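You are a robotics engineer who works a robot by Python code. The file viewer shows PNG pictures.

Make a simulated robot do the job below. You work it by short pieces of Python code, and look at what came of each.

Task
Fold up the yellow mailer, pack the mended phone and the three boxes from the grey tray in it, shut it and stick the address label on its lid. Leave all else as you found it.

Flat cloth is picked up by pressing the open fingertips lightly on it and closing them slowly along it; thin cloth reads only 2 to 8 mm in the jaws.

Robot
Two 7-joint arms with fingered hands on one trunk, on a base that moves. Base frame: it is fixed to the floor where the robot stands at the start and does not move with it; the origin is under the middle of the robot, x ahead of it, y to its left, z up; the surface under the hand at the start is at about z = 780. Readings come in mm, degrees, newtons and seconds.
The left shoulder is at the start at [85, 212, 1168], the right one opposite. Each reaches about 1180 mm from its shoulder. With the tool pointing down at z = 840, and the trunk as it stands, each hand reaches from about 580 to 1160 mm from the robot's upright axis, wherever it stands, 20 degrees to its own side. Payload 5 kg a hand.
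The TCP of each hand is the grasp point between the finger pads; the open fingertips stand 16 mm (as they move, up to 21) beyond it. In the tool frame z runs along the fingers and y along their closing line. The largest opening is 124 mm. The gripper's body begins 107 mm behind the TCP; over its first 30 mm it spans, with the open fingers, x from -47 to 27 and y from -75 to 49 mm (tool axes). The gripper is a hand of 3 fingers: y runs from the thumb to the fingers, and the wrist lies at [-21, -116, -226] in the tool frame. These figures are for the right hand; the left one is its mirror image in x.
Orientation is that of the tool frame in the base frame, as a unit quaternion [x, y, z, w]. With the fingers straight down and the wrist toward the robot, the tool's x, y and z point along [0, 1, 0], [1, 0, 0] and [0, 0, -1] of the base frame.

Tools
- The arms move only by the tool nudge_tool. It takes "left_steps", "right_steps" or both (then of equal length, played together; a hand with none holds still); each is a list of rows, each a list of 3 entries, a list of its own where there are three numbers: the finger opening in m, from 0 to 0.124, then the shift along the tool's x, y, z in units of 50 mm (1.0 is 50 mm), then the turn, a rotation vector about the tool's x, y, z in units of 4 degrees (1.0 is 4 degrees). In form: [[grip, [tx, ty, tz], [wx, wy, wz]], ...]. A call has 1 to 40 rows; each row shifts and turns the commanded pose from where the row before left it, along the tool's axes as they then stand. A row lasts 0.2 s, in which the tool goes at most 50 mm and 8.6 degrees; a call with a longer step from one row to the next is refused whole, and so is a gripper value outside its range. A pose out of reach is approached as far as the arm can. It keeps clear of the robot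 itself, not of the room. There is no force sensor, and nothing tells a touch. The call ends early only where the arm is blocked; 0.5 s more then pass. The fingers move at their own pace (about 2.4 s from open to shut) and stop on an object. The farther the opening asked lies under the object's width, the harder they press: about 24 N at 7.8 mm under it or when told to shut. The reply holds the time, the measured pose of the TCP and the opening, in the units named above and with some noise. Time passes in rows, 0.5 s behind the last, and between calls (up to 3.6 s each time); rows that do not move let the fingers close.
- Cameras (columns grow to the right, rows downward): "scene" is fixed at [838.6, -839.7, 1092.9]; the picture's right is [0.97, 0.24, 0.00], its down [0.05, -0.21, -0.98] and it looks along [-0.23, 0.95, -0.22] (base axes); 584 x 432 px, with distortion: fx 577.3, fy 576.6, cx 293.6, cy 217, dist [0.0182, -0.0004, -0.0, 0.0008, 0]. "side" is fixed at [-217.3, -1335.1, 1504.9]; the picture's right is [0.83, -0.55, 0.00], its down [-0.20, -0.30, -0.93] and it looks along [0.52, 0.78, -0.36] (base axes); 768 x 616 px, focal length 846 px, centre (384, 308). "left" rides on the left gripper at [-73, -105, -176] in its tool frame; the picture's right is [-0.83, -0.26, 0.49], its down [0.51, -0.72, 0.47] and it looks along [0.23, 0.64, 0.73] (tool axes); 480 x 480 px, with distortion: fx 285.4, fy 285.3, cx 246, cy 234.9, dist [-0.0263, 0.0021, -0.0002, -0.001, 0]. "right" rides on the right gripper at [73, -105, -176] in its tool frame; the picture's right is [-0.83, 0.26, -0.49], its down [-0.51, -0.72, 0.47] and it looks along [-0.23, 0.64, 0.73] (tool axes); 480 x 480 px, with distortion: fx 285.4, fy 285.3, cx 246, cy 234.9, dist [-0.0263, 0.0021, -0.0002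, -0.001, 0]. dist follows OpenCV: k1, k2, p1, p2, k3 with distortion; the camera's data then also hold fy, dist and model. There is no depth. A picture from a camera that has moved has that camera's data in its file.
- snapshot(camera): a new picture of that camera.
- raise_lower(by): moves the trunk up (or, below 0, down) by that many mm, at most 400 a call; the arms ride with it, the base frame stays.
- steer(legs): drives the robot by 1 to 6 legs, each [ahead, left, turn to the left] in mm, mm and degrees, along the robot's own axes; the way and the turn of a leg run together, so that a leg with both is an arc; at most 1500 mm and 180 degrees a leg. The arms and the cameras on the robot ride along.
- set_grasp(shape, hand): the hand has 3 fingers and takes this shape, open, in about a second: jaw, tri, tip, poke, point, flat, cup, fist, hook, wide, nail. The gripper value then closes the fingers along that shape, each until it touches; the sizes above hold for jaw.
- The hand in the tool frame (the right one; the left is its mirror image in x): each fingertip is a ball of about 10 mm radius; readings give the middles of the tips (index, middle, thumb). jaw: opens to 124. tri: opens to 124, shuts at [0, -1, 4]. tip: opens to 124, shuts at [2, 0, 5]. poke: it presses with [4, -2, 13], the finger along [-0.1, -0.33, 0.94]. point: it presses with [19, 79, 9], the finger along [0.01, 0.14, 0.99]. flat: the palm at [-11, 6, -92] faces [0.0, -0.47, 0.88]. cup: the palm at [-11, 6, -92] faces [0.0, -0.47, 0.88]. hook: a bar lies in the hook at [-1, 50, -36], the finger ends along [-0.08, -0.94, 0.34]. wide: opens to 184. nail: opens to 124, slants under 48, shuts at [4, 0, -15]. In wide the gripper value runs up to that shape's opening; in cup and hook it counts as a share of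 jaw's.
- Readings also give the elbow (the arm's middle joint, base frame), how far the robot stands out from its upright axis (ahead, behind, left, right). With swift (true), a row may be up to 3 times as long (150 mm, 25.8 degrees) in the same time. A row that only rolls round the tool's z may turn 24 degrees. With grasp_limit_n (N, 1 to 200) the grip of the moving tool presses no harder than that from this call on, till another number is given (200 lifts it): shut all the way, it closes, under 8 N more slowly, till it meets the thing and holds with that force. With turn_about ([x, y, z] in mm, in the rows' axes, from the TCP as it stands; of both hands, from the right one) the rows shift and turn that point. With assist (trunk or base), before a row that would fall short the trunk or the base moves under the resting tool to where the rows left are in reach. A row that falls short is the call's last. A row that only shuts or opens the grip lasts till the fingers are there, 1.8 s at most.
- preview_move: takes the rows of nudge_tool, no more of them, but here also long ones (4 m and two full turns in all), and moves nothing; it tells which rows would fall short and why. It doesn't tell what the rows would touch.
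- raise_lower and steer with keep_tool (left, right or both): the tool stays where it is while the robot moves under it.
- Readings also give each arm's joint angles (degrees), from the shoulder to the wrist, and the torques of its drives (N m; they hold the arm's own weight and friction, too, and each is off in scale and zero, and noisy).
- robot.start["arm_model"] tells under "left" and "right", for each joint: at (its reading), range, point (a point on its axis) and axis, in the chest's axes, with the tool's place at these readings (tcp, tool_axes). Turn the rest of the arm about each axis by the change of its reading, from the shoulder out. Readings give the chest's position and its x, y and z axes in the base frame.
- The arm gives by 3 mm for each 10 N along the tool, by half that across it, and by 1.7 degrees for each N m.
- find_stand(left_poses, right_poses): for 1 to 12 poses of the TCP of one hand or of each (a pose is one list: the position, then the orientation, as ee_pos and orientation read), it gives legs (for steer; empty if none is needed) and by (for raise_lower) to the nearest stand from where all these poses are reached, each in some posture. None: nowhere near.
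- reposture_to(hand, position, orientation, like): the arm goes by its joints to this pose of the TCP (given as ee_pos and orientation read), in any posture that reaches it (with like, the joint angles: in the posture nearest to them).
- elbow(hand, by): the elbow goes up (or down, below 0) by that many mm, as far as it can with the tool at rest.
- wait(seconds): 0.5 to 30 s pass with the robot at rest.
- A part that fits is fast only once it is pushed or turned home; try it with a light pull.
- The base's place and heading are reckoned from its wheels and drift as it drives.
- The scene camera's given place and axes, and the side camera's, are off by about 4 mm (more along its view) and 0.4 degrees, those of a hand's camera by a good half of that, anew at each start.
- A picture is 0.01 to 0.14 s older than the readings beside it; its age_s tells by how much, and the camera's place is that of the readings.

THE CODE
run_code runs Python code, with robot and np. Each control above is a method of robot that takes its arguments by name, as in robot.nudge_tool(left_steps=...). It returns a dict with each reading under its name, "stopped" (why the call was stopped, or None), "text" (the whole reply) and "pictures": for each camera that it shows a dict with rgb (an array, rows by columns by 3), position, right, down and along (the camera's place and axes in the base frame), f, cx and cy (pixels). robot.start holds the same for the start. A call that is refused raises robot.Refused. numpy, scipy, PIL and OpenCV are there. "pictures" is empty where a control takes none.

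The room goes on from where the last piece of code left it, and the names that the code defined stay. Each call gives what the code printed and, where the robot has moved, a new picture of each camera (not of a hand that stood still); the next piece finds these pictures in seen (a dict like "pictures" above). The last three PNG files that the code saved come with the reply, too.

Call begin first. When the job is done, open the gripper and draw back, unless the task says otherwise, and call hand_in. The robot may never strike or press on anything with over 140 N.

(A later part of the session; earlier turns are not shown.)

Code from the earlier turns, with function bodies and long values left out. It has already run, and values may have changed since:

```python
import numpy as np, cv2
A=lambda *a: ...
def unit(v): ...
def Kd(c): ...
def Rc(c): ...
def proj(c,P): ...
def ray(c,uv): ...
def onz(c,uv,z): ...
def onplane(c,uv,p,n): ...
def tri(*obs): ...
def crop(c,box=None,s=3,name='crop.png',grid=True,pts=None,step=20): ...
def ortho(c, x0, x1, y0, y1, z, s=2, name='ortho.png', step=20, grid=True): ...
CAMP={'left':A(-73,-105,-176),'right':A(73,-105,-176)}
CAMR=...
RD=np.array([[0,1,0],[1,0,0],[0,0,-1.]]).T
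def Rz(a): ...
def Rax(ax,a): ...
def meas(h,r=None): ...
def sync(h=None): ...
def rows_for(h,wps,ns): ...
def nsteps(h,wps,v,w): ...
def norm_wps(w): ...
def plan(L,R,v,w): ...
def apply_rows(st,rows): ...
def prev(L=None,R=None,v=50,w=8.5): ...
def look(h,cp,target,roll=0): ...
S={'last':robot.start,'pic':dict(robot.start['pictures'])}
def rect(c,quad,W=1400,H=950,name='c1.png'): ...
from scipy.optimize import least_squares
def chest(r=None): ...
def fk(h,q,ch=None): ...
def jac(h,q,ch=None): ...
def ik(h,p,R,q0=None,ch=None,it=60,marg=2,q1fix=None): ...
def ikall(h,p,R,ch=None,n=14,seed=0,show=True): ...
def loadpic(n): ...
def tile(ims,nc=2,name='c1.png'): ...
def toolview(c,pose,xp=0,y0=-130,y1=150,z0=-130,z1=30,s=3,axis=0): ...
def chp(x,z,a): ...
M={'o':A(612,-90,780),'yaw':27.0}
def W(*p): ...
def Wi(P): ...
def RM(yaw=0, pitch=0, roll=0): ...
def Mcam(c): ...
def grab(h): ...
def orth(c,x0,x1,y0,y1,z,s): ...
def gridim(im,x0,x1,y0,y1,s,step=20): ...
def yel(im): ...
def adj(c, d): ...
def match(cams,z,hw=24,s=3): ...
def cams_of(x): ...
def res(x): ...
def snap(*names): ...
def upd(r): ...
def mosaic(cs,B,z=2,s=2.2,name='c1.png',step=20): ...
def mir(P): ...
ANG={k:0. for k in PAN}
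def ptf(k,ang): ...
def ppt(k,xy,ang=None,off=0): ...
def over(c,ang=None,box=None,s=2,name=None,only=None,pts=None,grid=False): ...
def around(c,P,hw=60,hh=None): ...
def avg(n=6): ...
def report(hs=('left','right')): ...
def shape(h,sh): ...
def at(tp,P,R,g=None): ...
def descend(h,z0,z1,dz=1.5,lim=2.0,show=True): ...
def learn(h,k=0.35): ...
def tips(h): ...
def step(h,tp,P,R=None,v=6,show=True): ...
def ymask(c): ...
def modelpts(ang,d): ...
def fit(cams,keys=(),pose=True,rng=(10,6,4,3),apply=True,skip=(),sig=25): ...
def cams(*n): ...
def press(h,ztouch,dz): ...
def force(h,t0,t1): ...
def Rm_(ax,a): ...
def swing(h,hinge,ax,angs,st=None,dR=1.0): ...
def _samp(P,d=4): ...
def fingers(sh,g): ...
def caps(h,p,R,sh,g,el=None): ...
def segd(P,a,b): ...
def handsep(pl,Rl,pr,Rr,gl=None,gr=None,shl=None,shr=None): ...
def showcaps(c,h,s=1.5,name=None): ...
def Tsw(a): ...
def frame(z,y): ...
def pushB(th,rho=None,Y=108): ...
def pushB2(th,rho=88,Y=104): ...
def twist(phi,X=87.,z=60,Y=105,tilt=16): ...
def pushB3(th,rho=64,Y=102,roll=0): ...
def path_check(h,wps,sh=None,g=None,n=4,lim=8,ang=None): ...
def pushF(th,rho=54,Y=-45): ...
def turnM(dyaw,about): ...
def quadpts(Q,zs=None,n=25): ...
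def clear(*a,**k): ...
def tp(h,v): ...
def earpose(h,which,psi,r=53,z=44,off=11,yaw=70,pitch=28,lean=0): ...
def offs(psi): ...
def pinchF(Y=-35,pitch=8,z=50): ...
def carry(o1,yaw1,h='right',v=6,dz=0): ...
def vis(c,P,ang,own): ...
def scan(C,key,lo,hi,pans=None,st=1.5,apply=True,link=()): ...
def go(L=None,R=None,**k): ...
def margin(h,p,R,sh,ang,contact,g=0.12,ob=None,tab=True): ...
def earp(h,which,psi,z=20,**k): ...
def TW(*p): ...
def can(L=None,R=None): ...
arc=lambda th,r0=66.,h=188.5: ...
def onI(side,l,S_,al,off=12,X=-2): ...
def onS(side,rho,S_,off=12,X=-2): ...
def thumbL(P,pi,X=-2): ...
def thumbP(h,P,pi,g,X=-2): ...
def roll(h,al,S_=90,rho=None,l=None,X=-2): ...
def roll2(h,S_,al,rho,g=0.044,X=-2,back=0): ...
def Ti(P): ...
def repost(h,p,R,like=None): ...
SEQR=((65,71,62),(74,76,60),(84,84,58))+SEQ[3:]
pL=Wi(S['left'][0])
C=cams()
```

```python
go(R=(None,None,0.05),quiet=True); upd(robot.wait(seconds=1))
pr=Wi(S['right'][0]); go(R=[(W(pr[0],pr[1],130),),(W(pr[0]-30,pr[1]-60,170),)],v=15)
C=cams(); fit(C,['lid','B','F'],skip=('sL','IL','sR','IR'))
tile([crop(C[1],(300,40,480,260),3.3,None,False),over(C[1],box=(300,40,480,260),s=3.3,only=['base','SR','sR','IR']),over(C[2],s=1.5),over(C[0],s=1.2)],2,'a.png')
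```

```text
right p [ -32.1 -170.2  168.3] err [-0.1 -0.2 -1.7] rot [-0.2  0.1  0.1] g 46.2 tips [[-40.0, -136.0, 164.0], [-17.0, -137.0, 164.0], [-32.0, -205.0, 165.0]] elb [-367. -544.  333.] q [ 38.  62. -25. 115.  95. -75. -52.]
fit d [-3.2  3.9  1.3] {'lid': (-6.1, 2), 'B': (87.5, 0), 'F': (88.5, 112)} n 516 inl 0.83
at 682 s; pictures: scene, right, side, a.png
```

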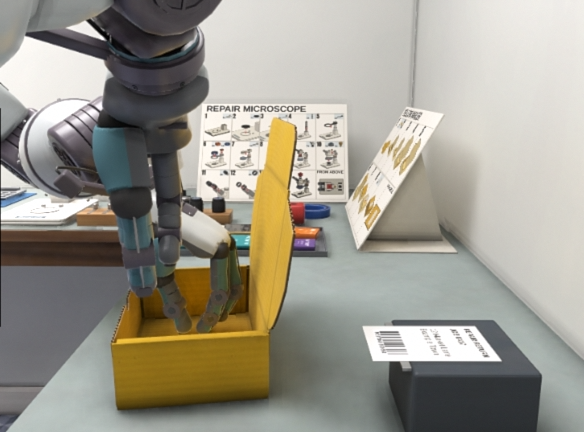

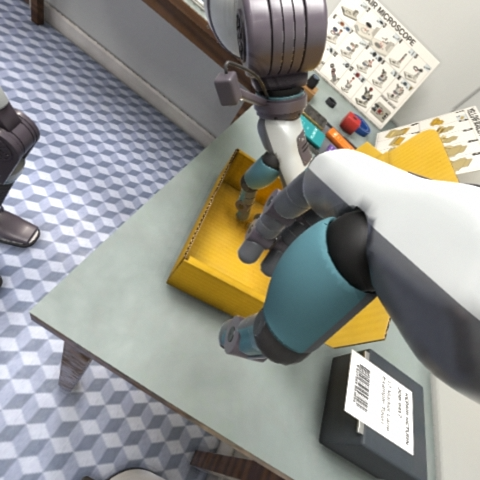

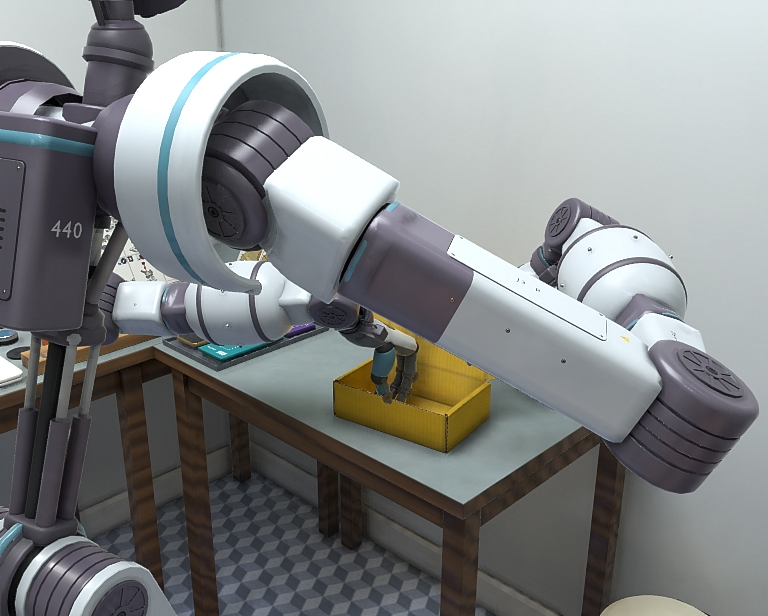

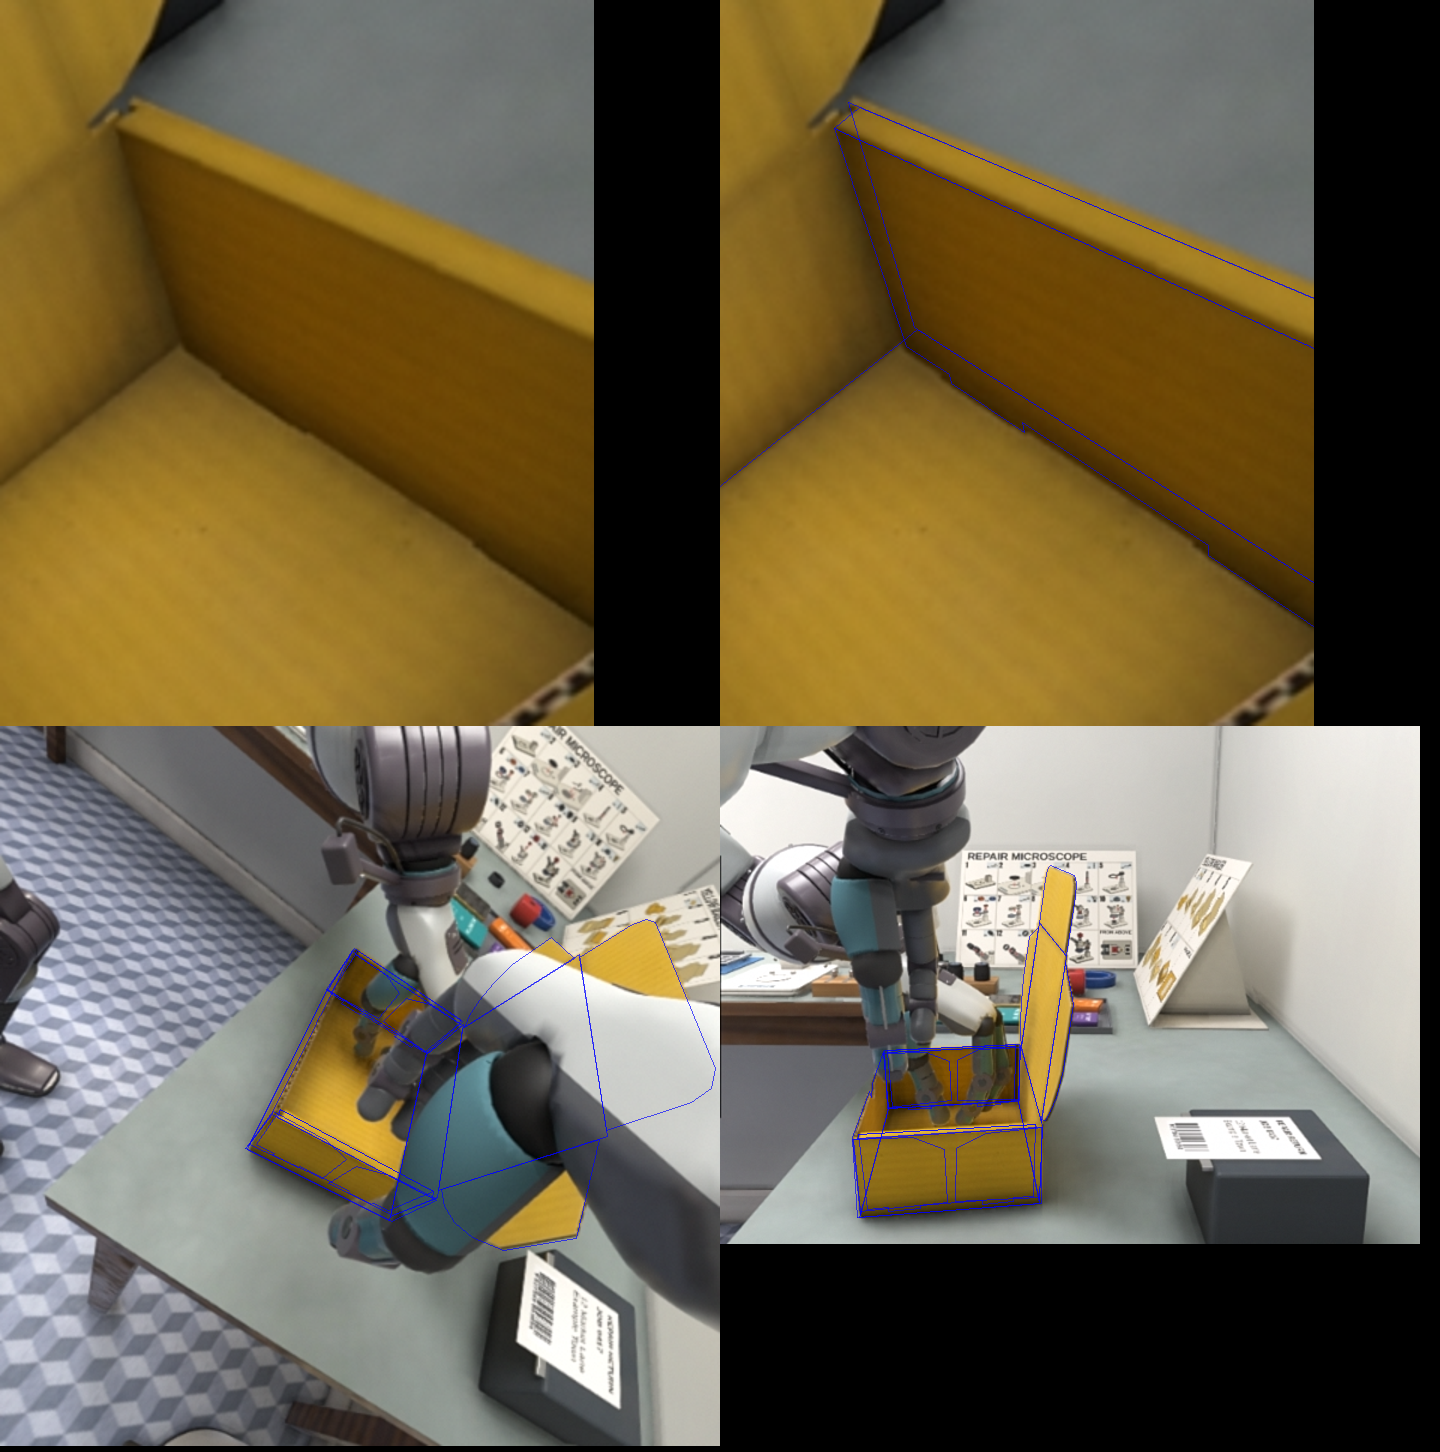

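```python
pl=Wi(S['left'][0])
go(L=[(W(pl[0]-8,pl[1],40),),(W(pl[0]-12,pl[1],140),),(W(-50,160,190),RM(-8,10),0.124)],v=20)
def RT(yaw=0,pitch=0,roll=0): return Rz(12.3+yaw)@RD@Rax([1,0,0],-pitch)@Rax([0,1,0],roll)
def chain(h,wps,q=None):
    for w in wps:
        q,e,el=ik(h,w[0],w[1],q); print(' tcpT',Ti(w[0]).round(0),'q',q.round(0),round(e),'elb',el.round(0),'wristT',Ti(w[0]+w[1]@(A(-21,-116,-226)*(A(-1,1,1) if h=='left' else 1))).round(0))
V=[]
for cp,tg,ro in (((-170,330,330),(-50,420,0),-35),((-110,380,340),(-10,430,0),-10),((-230,200,250),(-30,430,0),-30)):
    p,R=look('left',TW(*cp),TW(*tg),ro); V.append((p,R)); print('tool z',(R[:,2]@Rz(12.3)).round(2),'y',(R[:,1]@Rz(12.3)).round(2))
np.set_printoptions(precision=2); chain('left',V)
for v in V: print((v[1][:,2]@Rz(12.3)),(v[1][:,1]@Rz(12.3)))
np.set_printoptions(precision=1)
```

```text
left p [-50.1 160.7 190.2] err [-0.1  0.7  0.2] rot [0.1 0.1 0.3] g 121.5 tips [[17.0, 143.0, 198.0], [22.0, 167.0, 197.0], [-121.0, 171.0, 176.0]] elb [-333.  607.  272.] q [ 57.  42. -61. 138.  16. -88.  62.]
tool z [ 0.6 -0.4 -0.7] y [ 0.2  0.9 -0.4]
tool z [ 0.1 -0.6 -0.8] y [ 0.6  0.7 -0.4]
tool z [ 0.8 -0.1 -0.6] y [ 0.1  1.  -0. ]
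 tcpT [-112.  343.  121.] q [ 25.  60. -25. 124.  29. -70. 131.] 0 elb [-186.  211. 1083.] wristT [-276.  330.  315.]
 tcpT [-85. 386. 124.] q [ 42.  64. -34. 108.  59. -65.  82.] 0 elb [-141.  248. 1130.] wristT [-199.  439.  346.]
 tcpT [-123.  292.   85.] q [ 14.  45. -31. 126. -23. -73. 142.] 0 elb [-198.  110.  973.] wristT [-327.  196.  204.]
[ 0.57 -0.41 -0.71] [ 0.16  0.9  -0.4 ]
[ 0.14 -0.57 -0.81] [ 0.57  0.72 -0.4 ]
[ 0.8  -0.09 -0.59] [ 0.09  1.   -0.03]
at 685 s; pictures: scene, left, side
```

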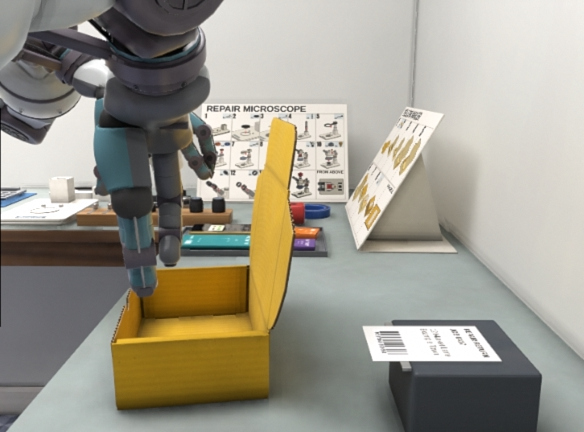

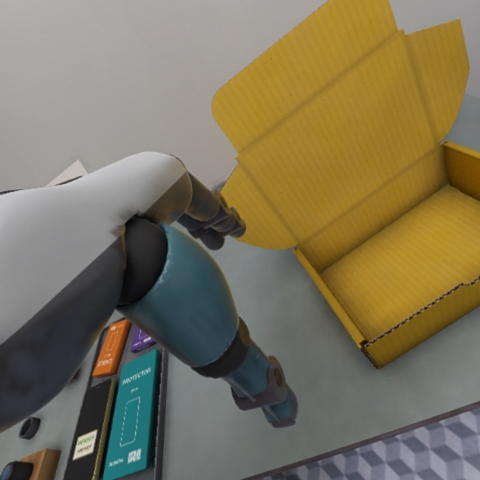

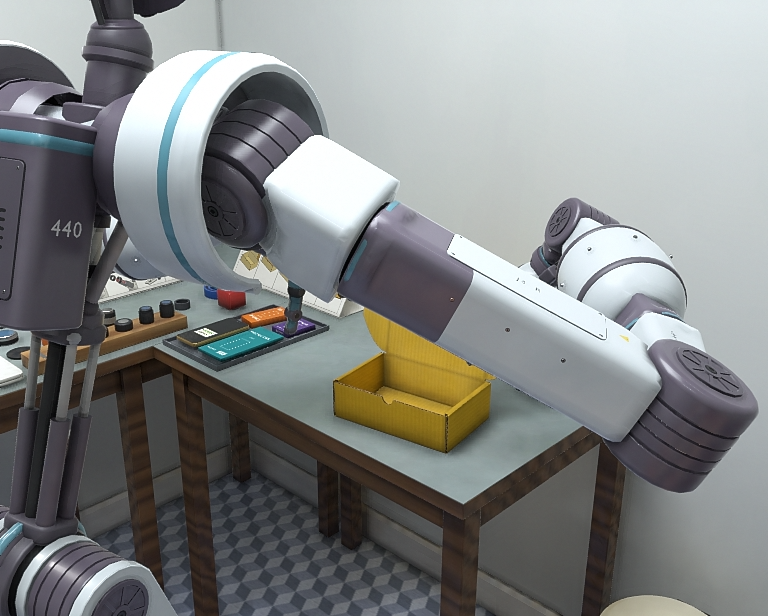

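```python
V=[(TW(-120,250,170),RT(45,0)),(TW(-170,400,140),RT(60,-12)),(TW(-90,430,120),RT(80,-15)),(TW(-20,400,130),RT(85,-10))]
chain('left',V); print(can(L=V))
for v in V:
    c=dict(S['pic']['left']); c['position']=v[0]+v[1]@CAMP['left']; Rr=CAMR['left']@v[1].T; c['right'],c['down'],c['along']=Rr
    print(proj(c,np.array([TW(x,y,15) for x,y in((-172,310),(140,310),(140,540),(-172,540))])).round(0).tolist())
```

```text
tcpT [-120.  250.  170.] q [  53.   50.  -48.  129.   23. -104.   82.] 0 elb [ -31.  223. 1071.] wristT [-217.  183.  396.]
 tcpT [-170.  400.  140.] q [ 43.  63. -35. 120.  41. -94.  85.] 0 elb [-136.  249. 1131.] wristT [-221.  353.  385.]
 tcpT [-90. 430. 120.] q [  51.   51.  -36.  104.   38. -103.   93.] 0 elb [ -46.  230. 1081.] wristT [-120.  381.  368.]
 tcpT [-20. 400. 130.] q [  59.   42.  -41.   97.   29. -109.   98.] 0 elb [  40.  211. 1068.] wristT [-47. 327. 373.]
True
[[252.0, 360.0], [332.0, 158.0], [224.0, 160.0], [147.0, 304.0]]
[[366.0, 364.0], [523.0, 99.0], [328.0, 67.0], [209.0, 252.0]]
[[290.0, 462.0], [599.0, 248.0], [384.0, 99.0], [186.0, 271.0]]
[[211.0, 465.0], [503.0, 304.0], [342.0, 144.0], [155.0, 281.0]]
at 685 s; pictures: scene, side
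```

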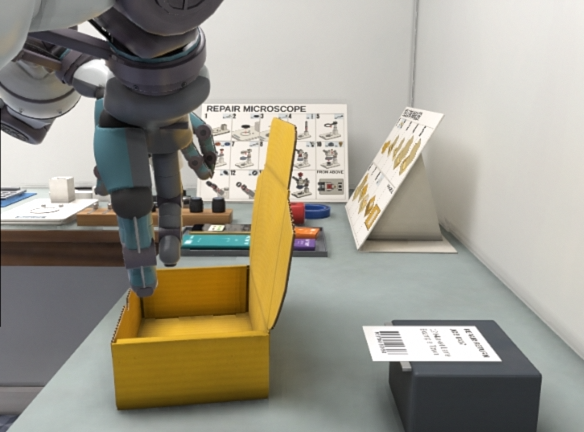

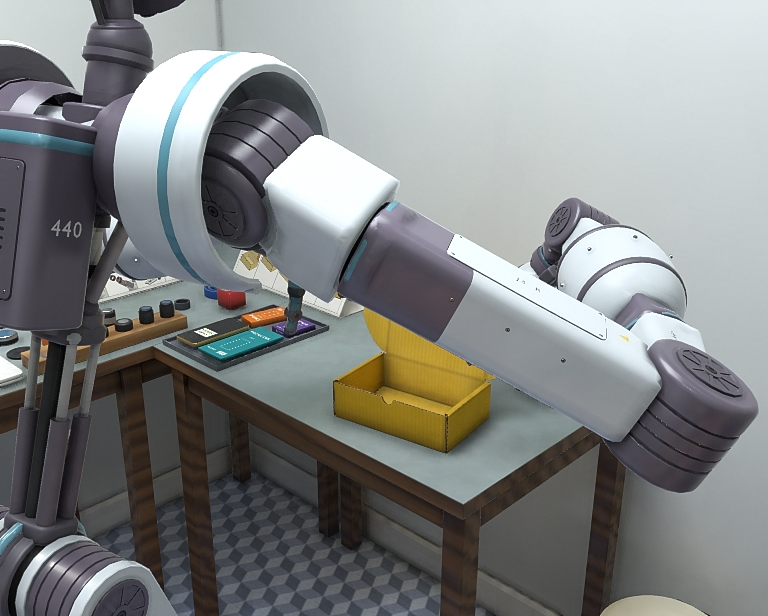

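```python
V=[(TW(-120,250,170),RT(45,0),0.01),(TW(-190,420,140),RT(60,-12)),(TW(-150,450,90),RT(85,-15)),(TW(-20,440,90),RT(85,-15))]
TV=[]
for v in V:
    go(L=v,v=30,quiet=True); TV.append(snap('left')); print(A(S['last']['left_elbow']))
tile([crop(c,None,1.7,None) for c in TV],2,'a.png')
```

```text
[ -30.2  224.3 1068.4]
[-162.6  258.5 1161.3]
[-108.6  238.1 1095.3]
[  26.1  221.  1071.7]
at 693 s; pictures: scene, left, side, a.png
```

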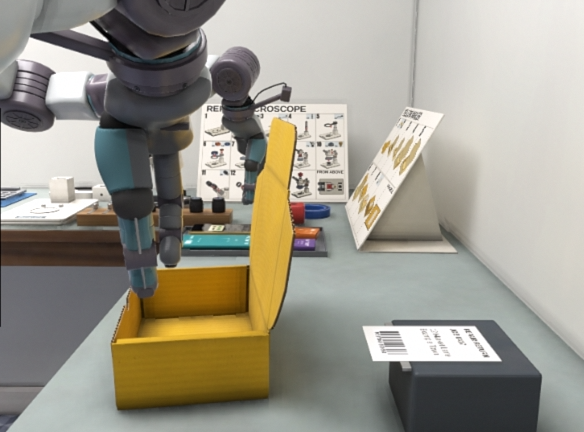

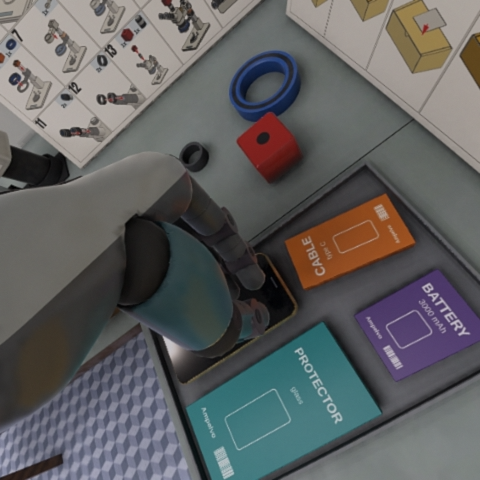

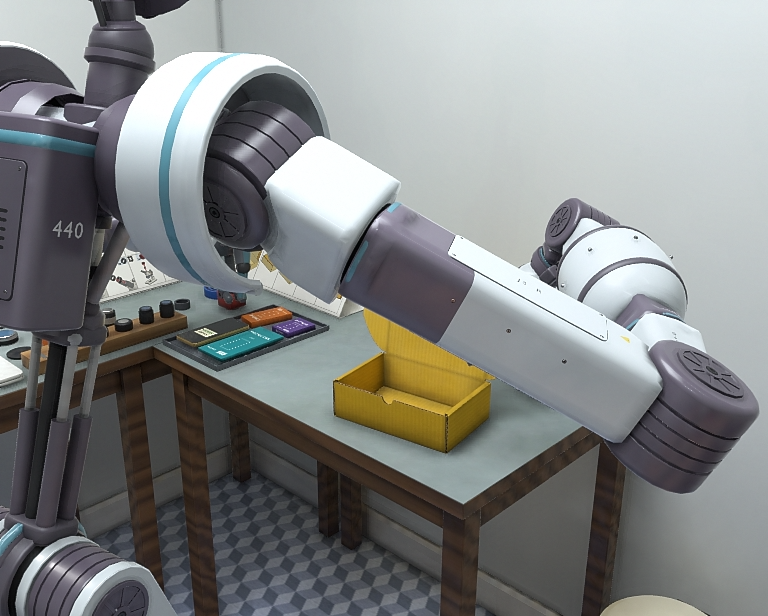

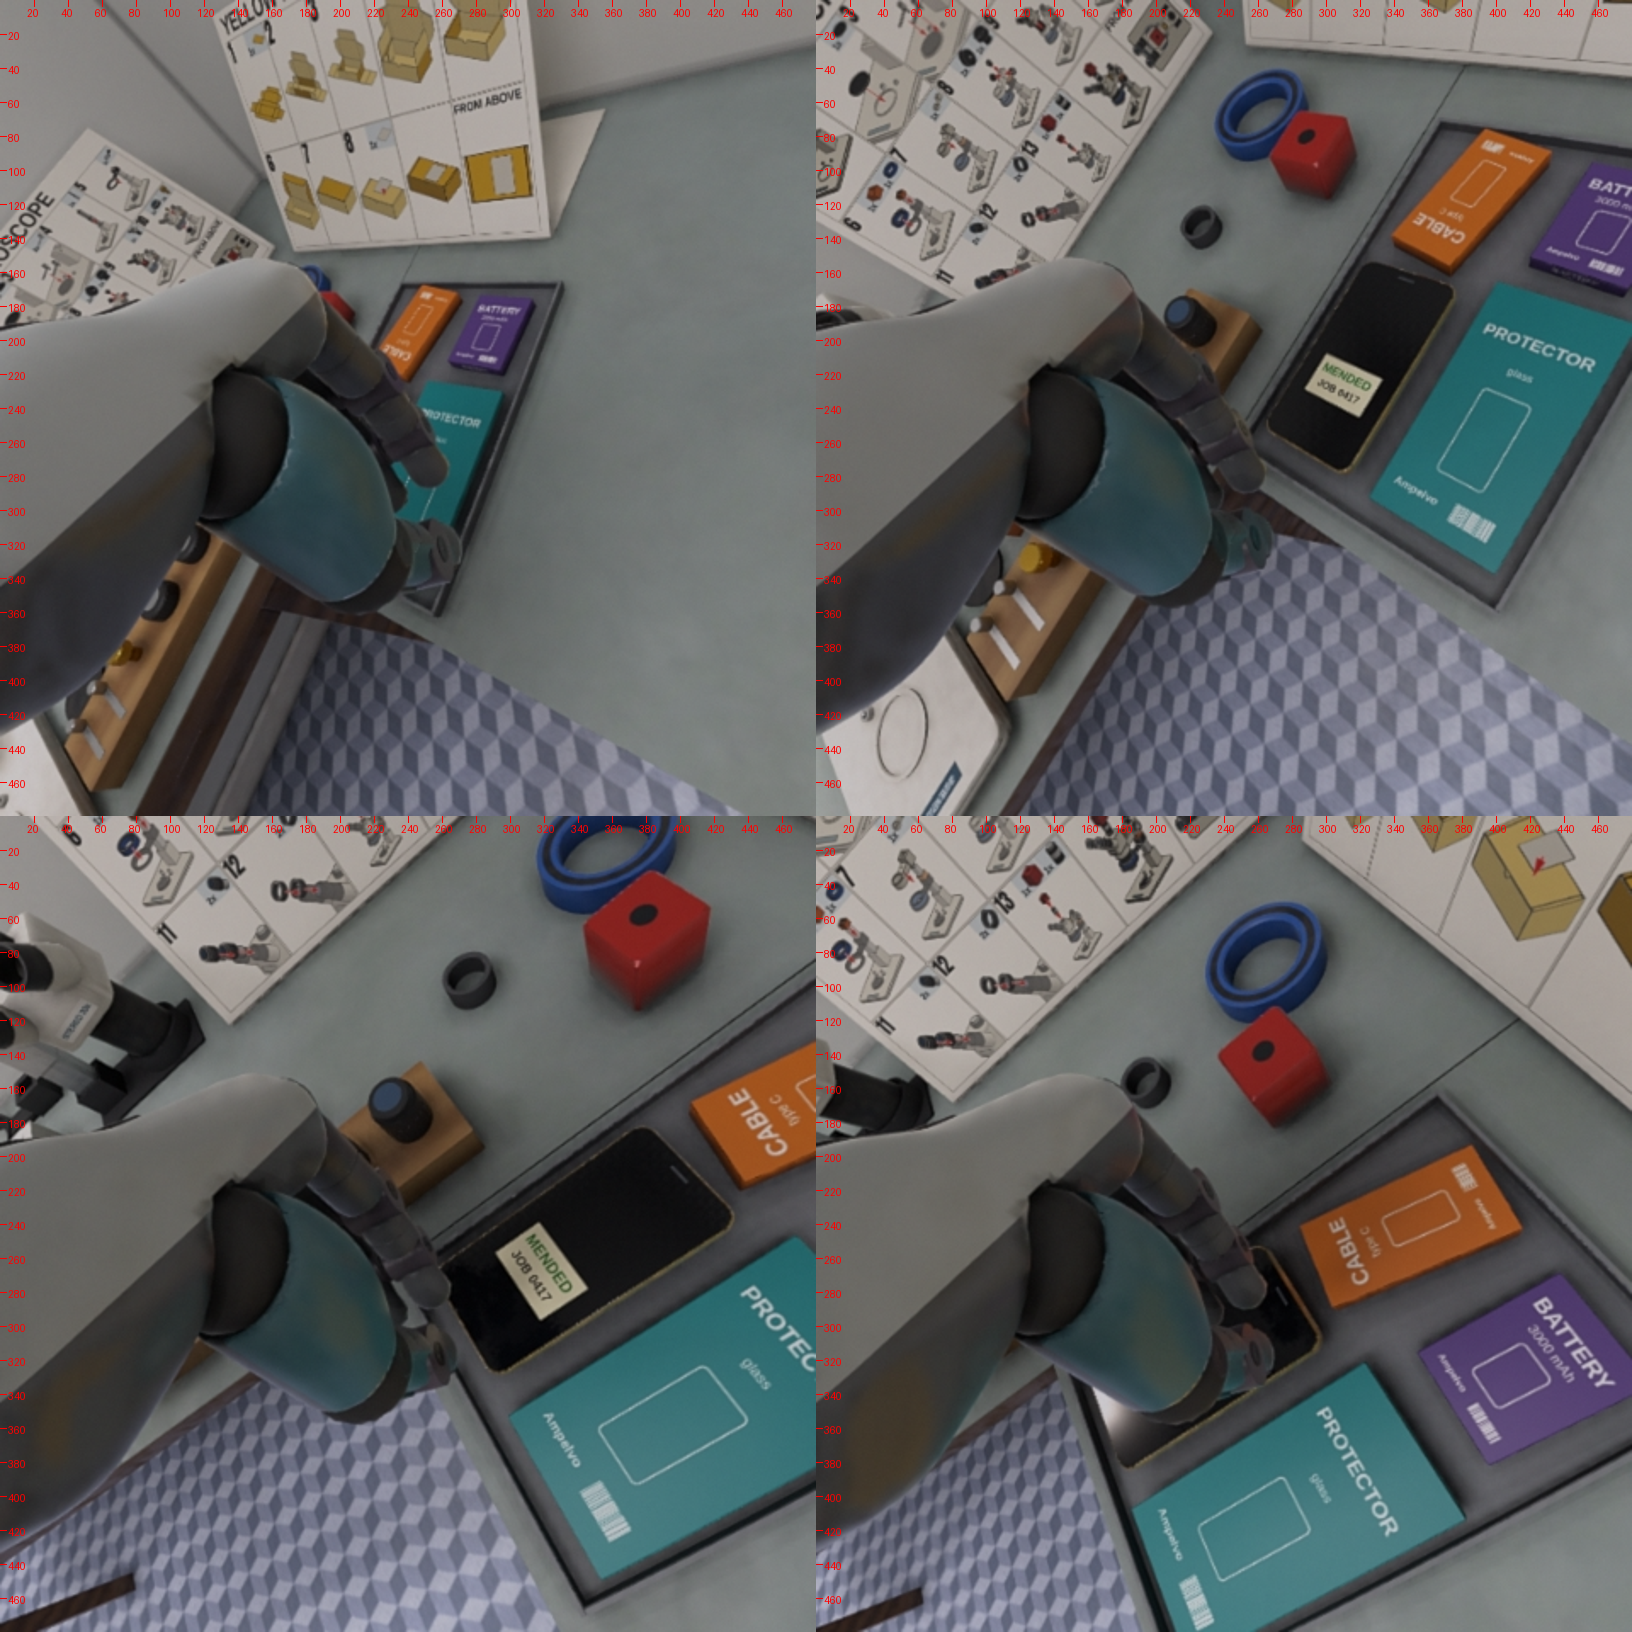

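```python
def px(i,x,y): return (i,((x-816*(i%2))/1.7-.5,(y-816*(i//2))/1.7-.5))
FL,FR,NR,NL=(1,1),(1,-1),(-1,-1),(-1,1)
OBS={'cable':[(FL,px(0,423,285)),(FR,px(0,461,291)),(NR,px(0,409,374)),(FL,px(1,1486,128)),(FR,px(1,1552,151)),(NR,px(1,1452,263)),(NL,px(1,1393,233)),(NL,px(2,692,1099)),(NR,px(2,745,1180)),(NL,px(3,1300,1224)),(NR,px(3,1334,1305)),(FR,px(3,1522,1227)),(FL,px(3,1474,1145))],
'battery':[(FL,px(0,482,296)),(FR,px(0,535,300)),(NR,px(0,503,367)),(NL,px(0,450,362)),(FL,px(1,1593,164)),(NL,px(1,1530,259)),(NR,px(1,1626,289)),(NL,px(3,1420,1352)),(NR,px(3,1492,1464)),(FL,px(3,1561,1274))],
'prot':[(FL,px(0,426,381)),(FR,px(0,503,390)),(FL,px(1,1498,281)),(NL,px(1,1371,498)),(NR,px(1,1494,573)),(FL,px(2,797,1237)),(NL,px(2,510,1416)),(NR,px(2,603,1578)),(FL,px(3,1366,1363)),(FR,px(3,1465,1519)),(NL,px(3,1134,1506))],
'tray':[(FR,px(0,562,283)),(FL,px(0,400,284)),(NR,px(0,439,616)),(FL,px(1,1441,121)),(NR,px(1,1497,610)),(NR,px(2,585,1611)),(FL,px(3,1438,1095))]}
def cor(x,s,z=None): return TW(*(A(x[0],x[1],x[5] if z is None else z)+Rz(x[2])@A(s[0]*x[3]/2,s[1]*x[4]/2,0)))
IT={}
for k,x0 in (('cable',(70,460,0,110,55,18)),('battery',(75,375,0,80,60,18)),('prot',(-65,375,0,168,85,15)),('tray',(-15,425,0,312,230,12))):
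    f=lambda x:np.concatenate([proj(TV[i],cor(x,s))[0]-uv for s,(i,uv) in OBS[k]])
    so=least_squares(f,x0,loss='soft_l1'); IT[k]=so.x; print(k,so.x,'rms',np.sqrt((so.fun**2).mean()).round(2))
def tortho(c,z,B=(-200,170,290,570),s=2.6):
    M0=dict(M); M.update(o=A(590,-130,780),yaw=12.3); im,m=orth(c,*B,z,s); M.update(M0); return gridim(im,*B,s,20)
tile([tortho(TV[i],12) for i in (1,2)],2,'a.png')
sc=snap('scene'); crop(sc,(165,210,345,265),8,'b.png')
```

```text
cable [ 65.1 451.3 -10.8 102.2  51.   19.3] rms 1.09
battery [ 71.3 363.5  -2.2  75.9  56.7  14. ] rms 0.62
prot [-72.2 361.9   0.7 161.7  78.5  18.9] rms 0.83
tray [-21.6 408.7   0.9 300.9 191.3   9.3] rms 1.13
at 693 s; pictures: a.png, b.png
```

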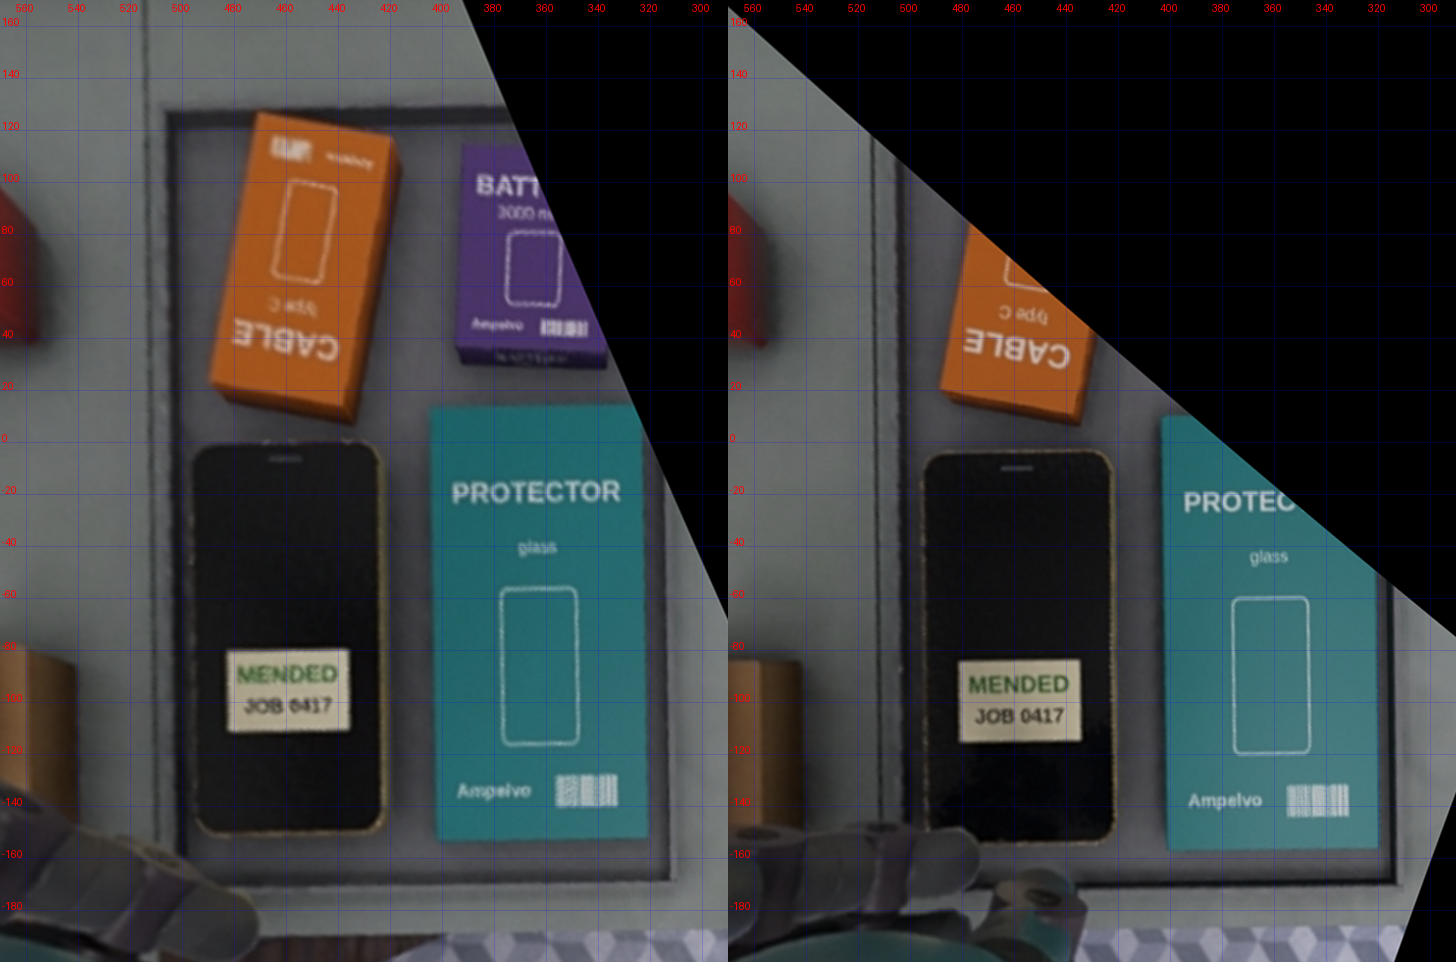

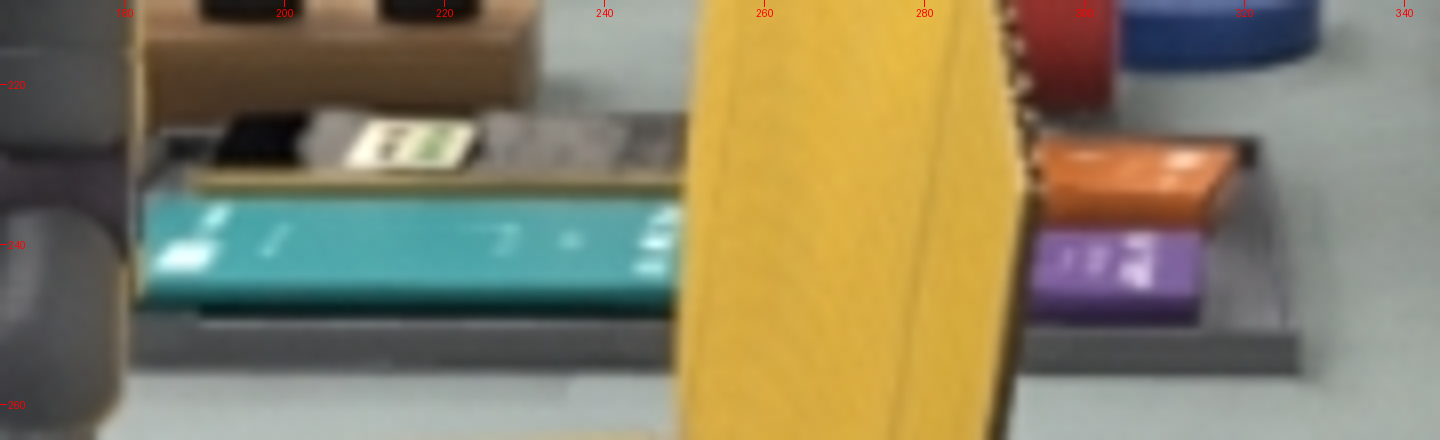

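```python
V=[(TW(-120,380,130),RT(85,5)),(TW(-170,300,100),RT(80,38))]
chain('left',V); print(can(L=V))
q=None
for v in V:
    q,e,el=ik('left',v[0],v[1],q); clear('left',v[0],v[1],'jaw',0.01,el=el,lim=40)
```

```text
tcpT [-120.  380.  130.] q [  66.   55.  -65.  116.   29. -113.  118.] 0 elb [ -17.  259. 1139.] wristT [-153.  247.  345.]
 tcpT [-170.  300.  100.] q [ 113.   24. -145.  119.   52. -113.  170.] 18 elb [ 260.  181. 1339.] wristT [-231.   77.  207.]
True
left [  5. 480. 130.] clear 
left [-58. 410. 100.] clear
at 693 s; pictures: scene, side
```

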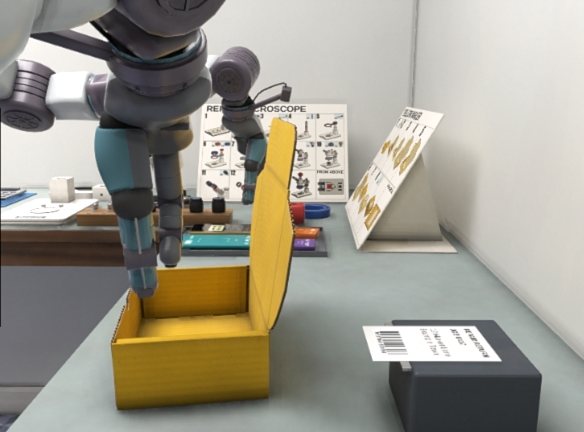

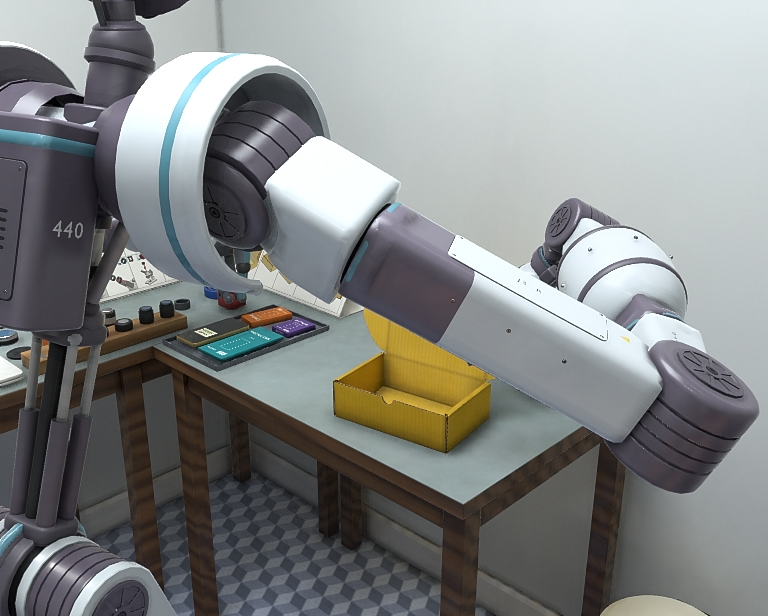

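```python
V=[(TW(-100,350,130),RT(65,0)),(TW(-150,290,55),RT(45,14))]
chain('left',V); print(can(L=V))
q=None
for v in V:
    q,e,el=ik('left',v[0],v[1],q); clear('left',v[0],v[1],'jaw',0.01,el=el,lim=40)
if e<1:
    go(L=V,v=25); TV.append(snap('left')); crop(TV[-1],(230,120,480,330),5.5,'a.png')
```

```text
tcpT [-100.  350.  130.] q [  53.   52.  -48.  118.   23. -104.   94.] 0 elb [ -42.  234. 1085.] wristT [-168.  254.  356.]
 tcpT [-150.  290.   55.] q [ 44.  56. -61. 127.  -2. -90.  94.] 0 elb [-102.  224. 1072.] wristT [-283.  187.  246.]
True
left [ 19. 447. 130.] clear 
left [-41. 397.  55.] th2-tray:31 ix2-tray:29 md1-tray:32 md2-tray:25 
left p [-42.1 397.3  54.8] err [-1.5  0.4 -0.2] rot [0.1 0.2 0.4] g 11.3 tips [[-26.0, 400.0, 53.0], [-39.0, 420.0, 54.0], [-53.0, 389.0, 48.0]] elb [-448.  676.  289.] q [ 44.  56. -60. 127.  -3. -91.  94.]
at 695 s; pictures: scene, left, side, a.png
```

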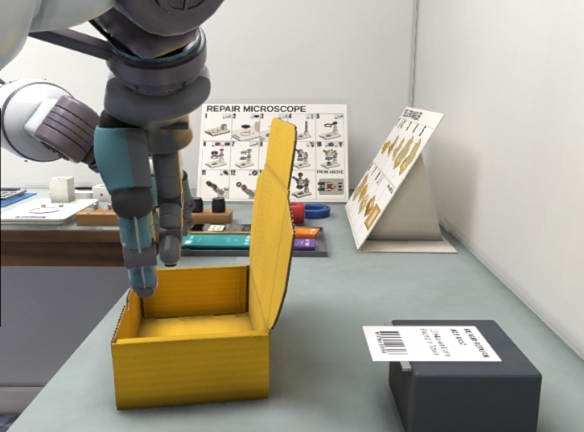

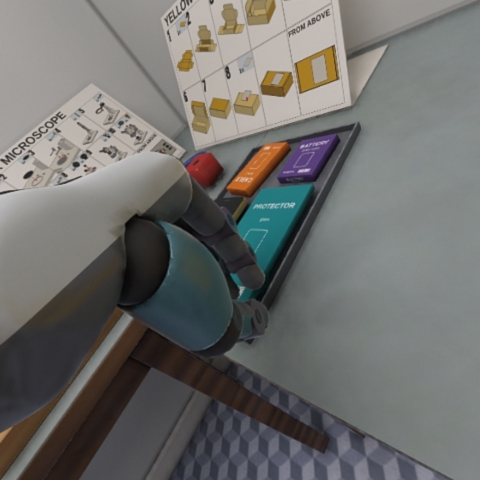

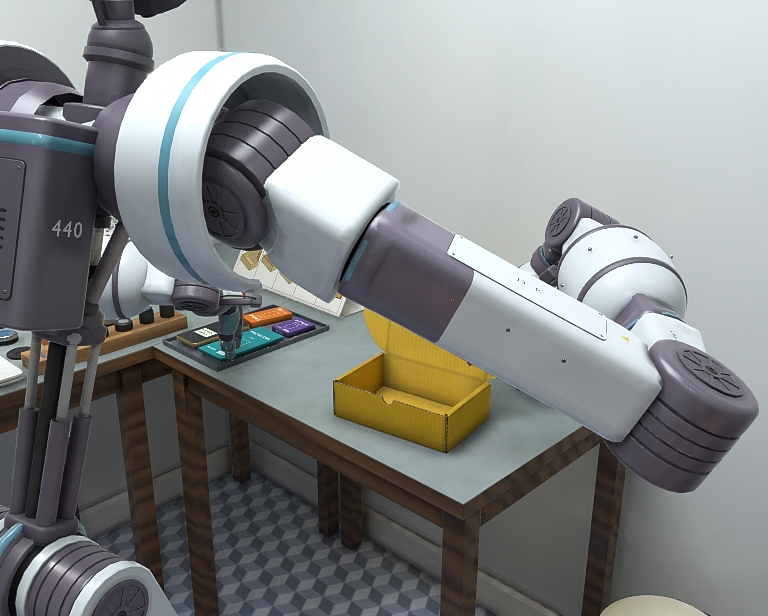

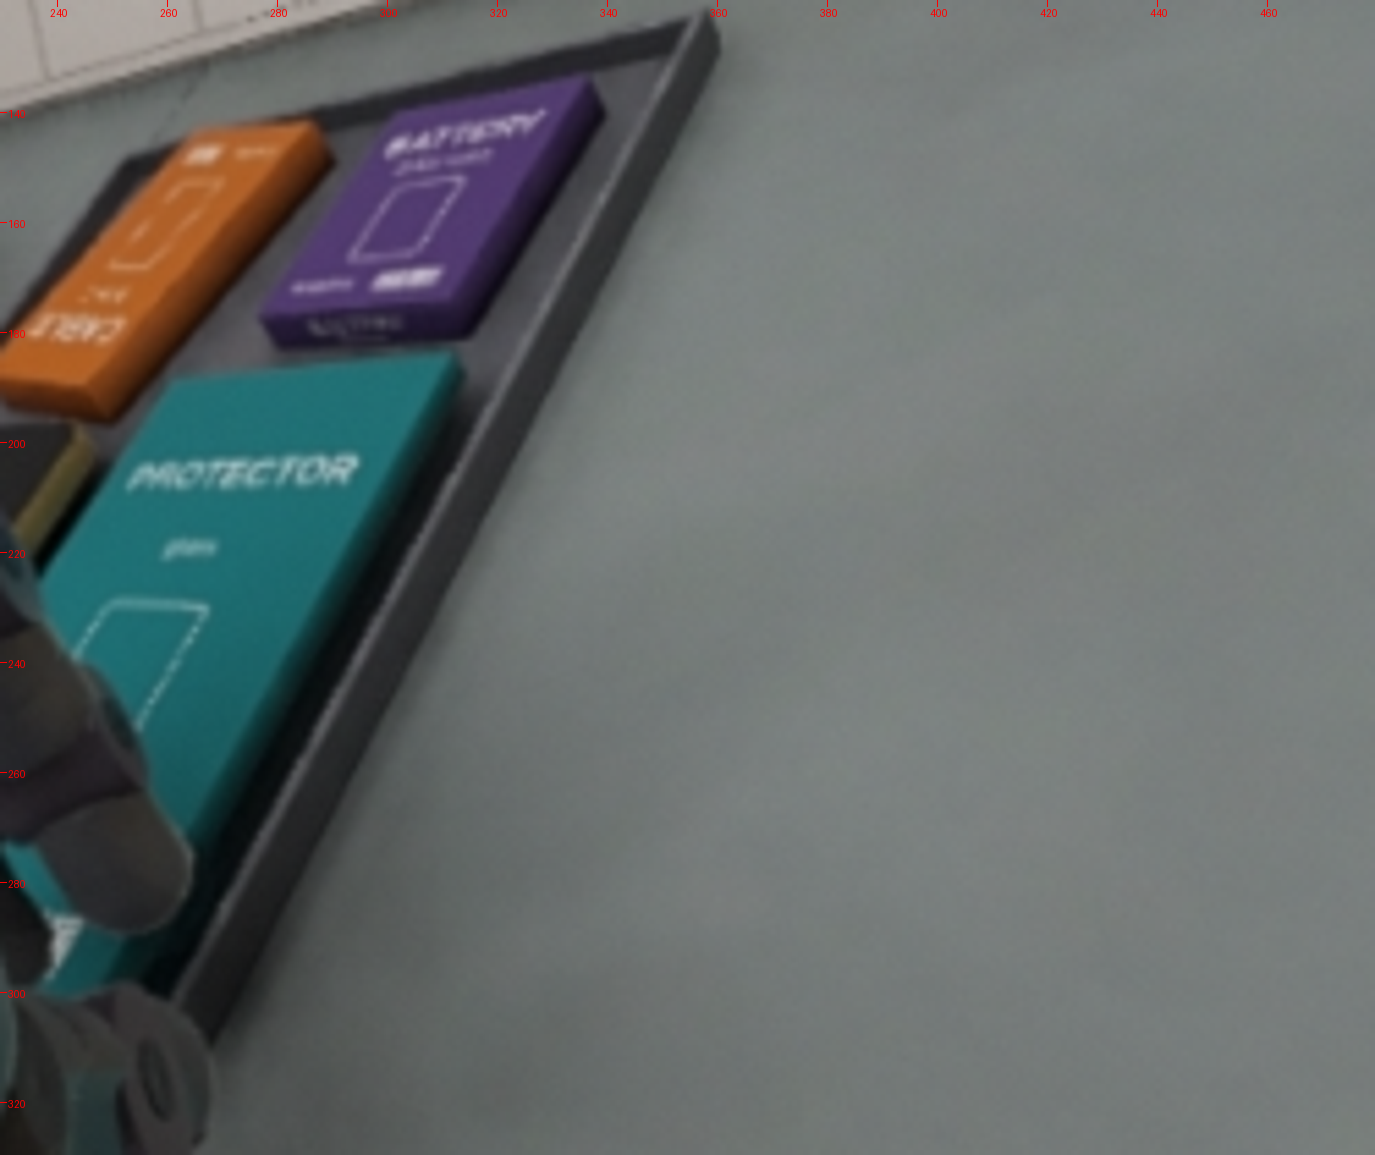

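```python
def q5(x,y): return (4,(230+x/5.5-.5,120+y/5.5-.5))
OBS['cable']+=[(FL,q5(195,127)),(FR,q5(313,118)),(NR,q5(88,388))]
OBS['battery']+=[(FL,q5(402,111)),(FR,q5(588,72)),(NR,q5(462,302)),(NL,q5(260,314))]
OBS['prot']+=[(FL,q5(170,378)),(FR,q5(455,348))]
OBS['tray']+=[(FR,q5(708,8)),(FL,q5(127,155))]
for k in OBS:
    f=lambda x:np.concatenate([proj(TV[i],cor(x,s))[0]-uv for s,(i,uv) in OBS[k]])
    so=least_squares(f,IT[k],loss='soft_l1'); IT[k]=so.x; print(k,so.x,'rms',np.sqrt((so.fun**2).mean()).round(2))
for k,s,uv in (('cable',FR,q5(336,163)),('cable',NR,q5(112,424)),('battery',FR,q5(606,117)),('battery',NR,q5(476,341)),('battery',NL,q5(277,349)),('prot',FR,q5(466,377)),('tray',FR,q5(722,48))):
    zs=np.arange(-10,25,.25); d=[np.linalg.norm(proj(TV[4],cor(IT[k],s,z))[0]-uv[1]) for z in zs]; print(k,'bottom z',zs[np.argmin(d)],round(min(d),1))
# phone sticker corners
for a,b in (((1320,354),(540,1222)),((1384,382),(587,1288)),((1366,417),(542,1319)),((1305,385),(496,1254))):
    X,e=tri((TV[1],px(1,*a)[1]),(TV[2],px(2,*b)[1])); print(Ti(X),e)
tile([tortho(TV[i],20) for i in (1,2)],2,'a.png')
im=crop(TV[4],(215,170,275,240),12,None); tile([im,crop(sc,(175,215,255,262),9,None,pts=np.array([TW(x,y,z) for x in(-120,-60) for y,z in((322.5,19),(322.5,12),(423,20),(494,20),(313,10),(313,0))]))],2,'b.png')
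```

```text
cable [ 65.4 451.6 -10.8 102.6  51.3  17.9] rms 1.01
battery [ 71.5 363.5  -2.1  76.3  56.8  13.5] rms 0.69
prot [-72.2 361.9   0.7 161.8  78.7  18.7] rms 0.79
tray [-21.4 408.7   0.6 299.  192.7  10.6] rms 1.07
cable bottom z 2.5 0.5
cable bottom z 3.0 0.6
battery bottom z 1.75 0.6
battery bottom z 0.5 0.2
battery bottom z 2.75 0.9
prot bottom z 11.0 0.1
tray bottom z 0.75 0.8
[-85.  478.3  25.2] [2.1, 2.1]
[-83.4 433.1  18.7] [1.3, 1.3]
[-111.1  430.5   22.9] [2.4, 2.4]
[-112.5  471.6   36.8] [0.1, 0.1]
at 695 s; pictures: a.png, b.png
```

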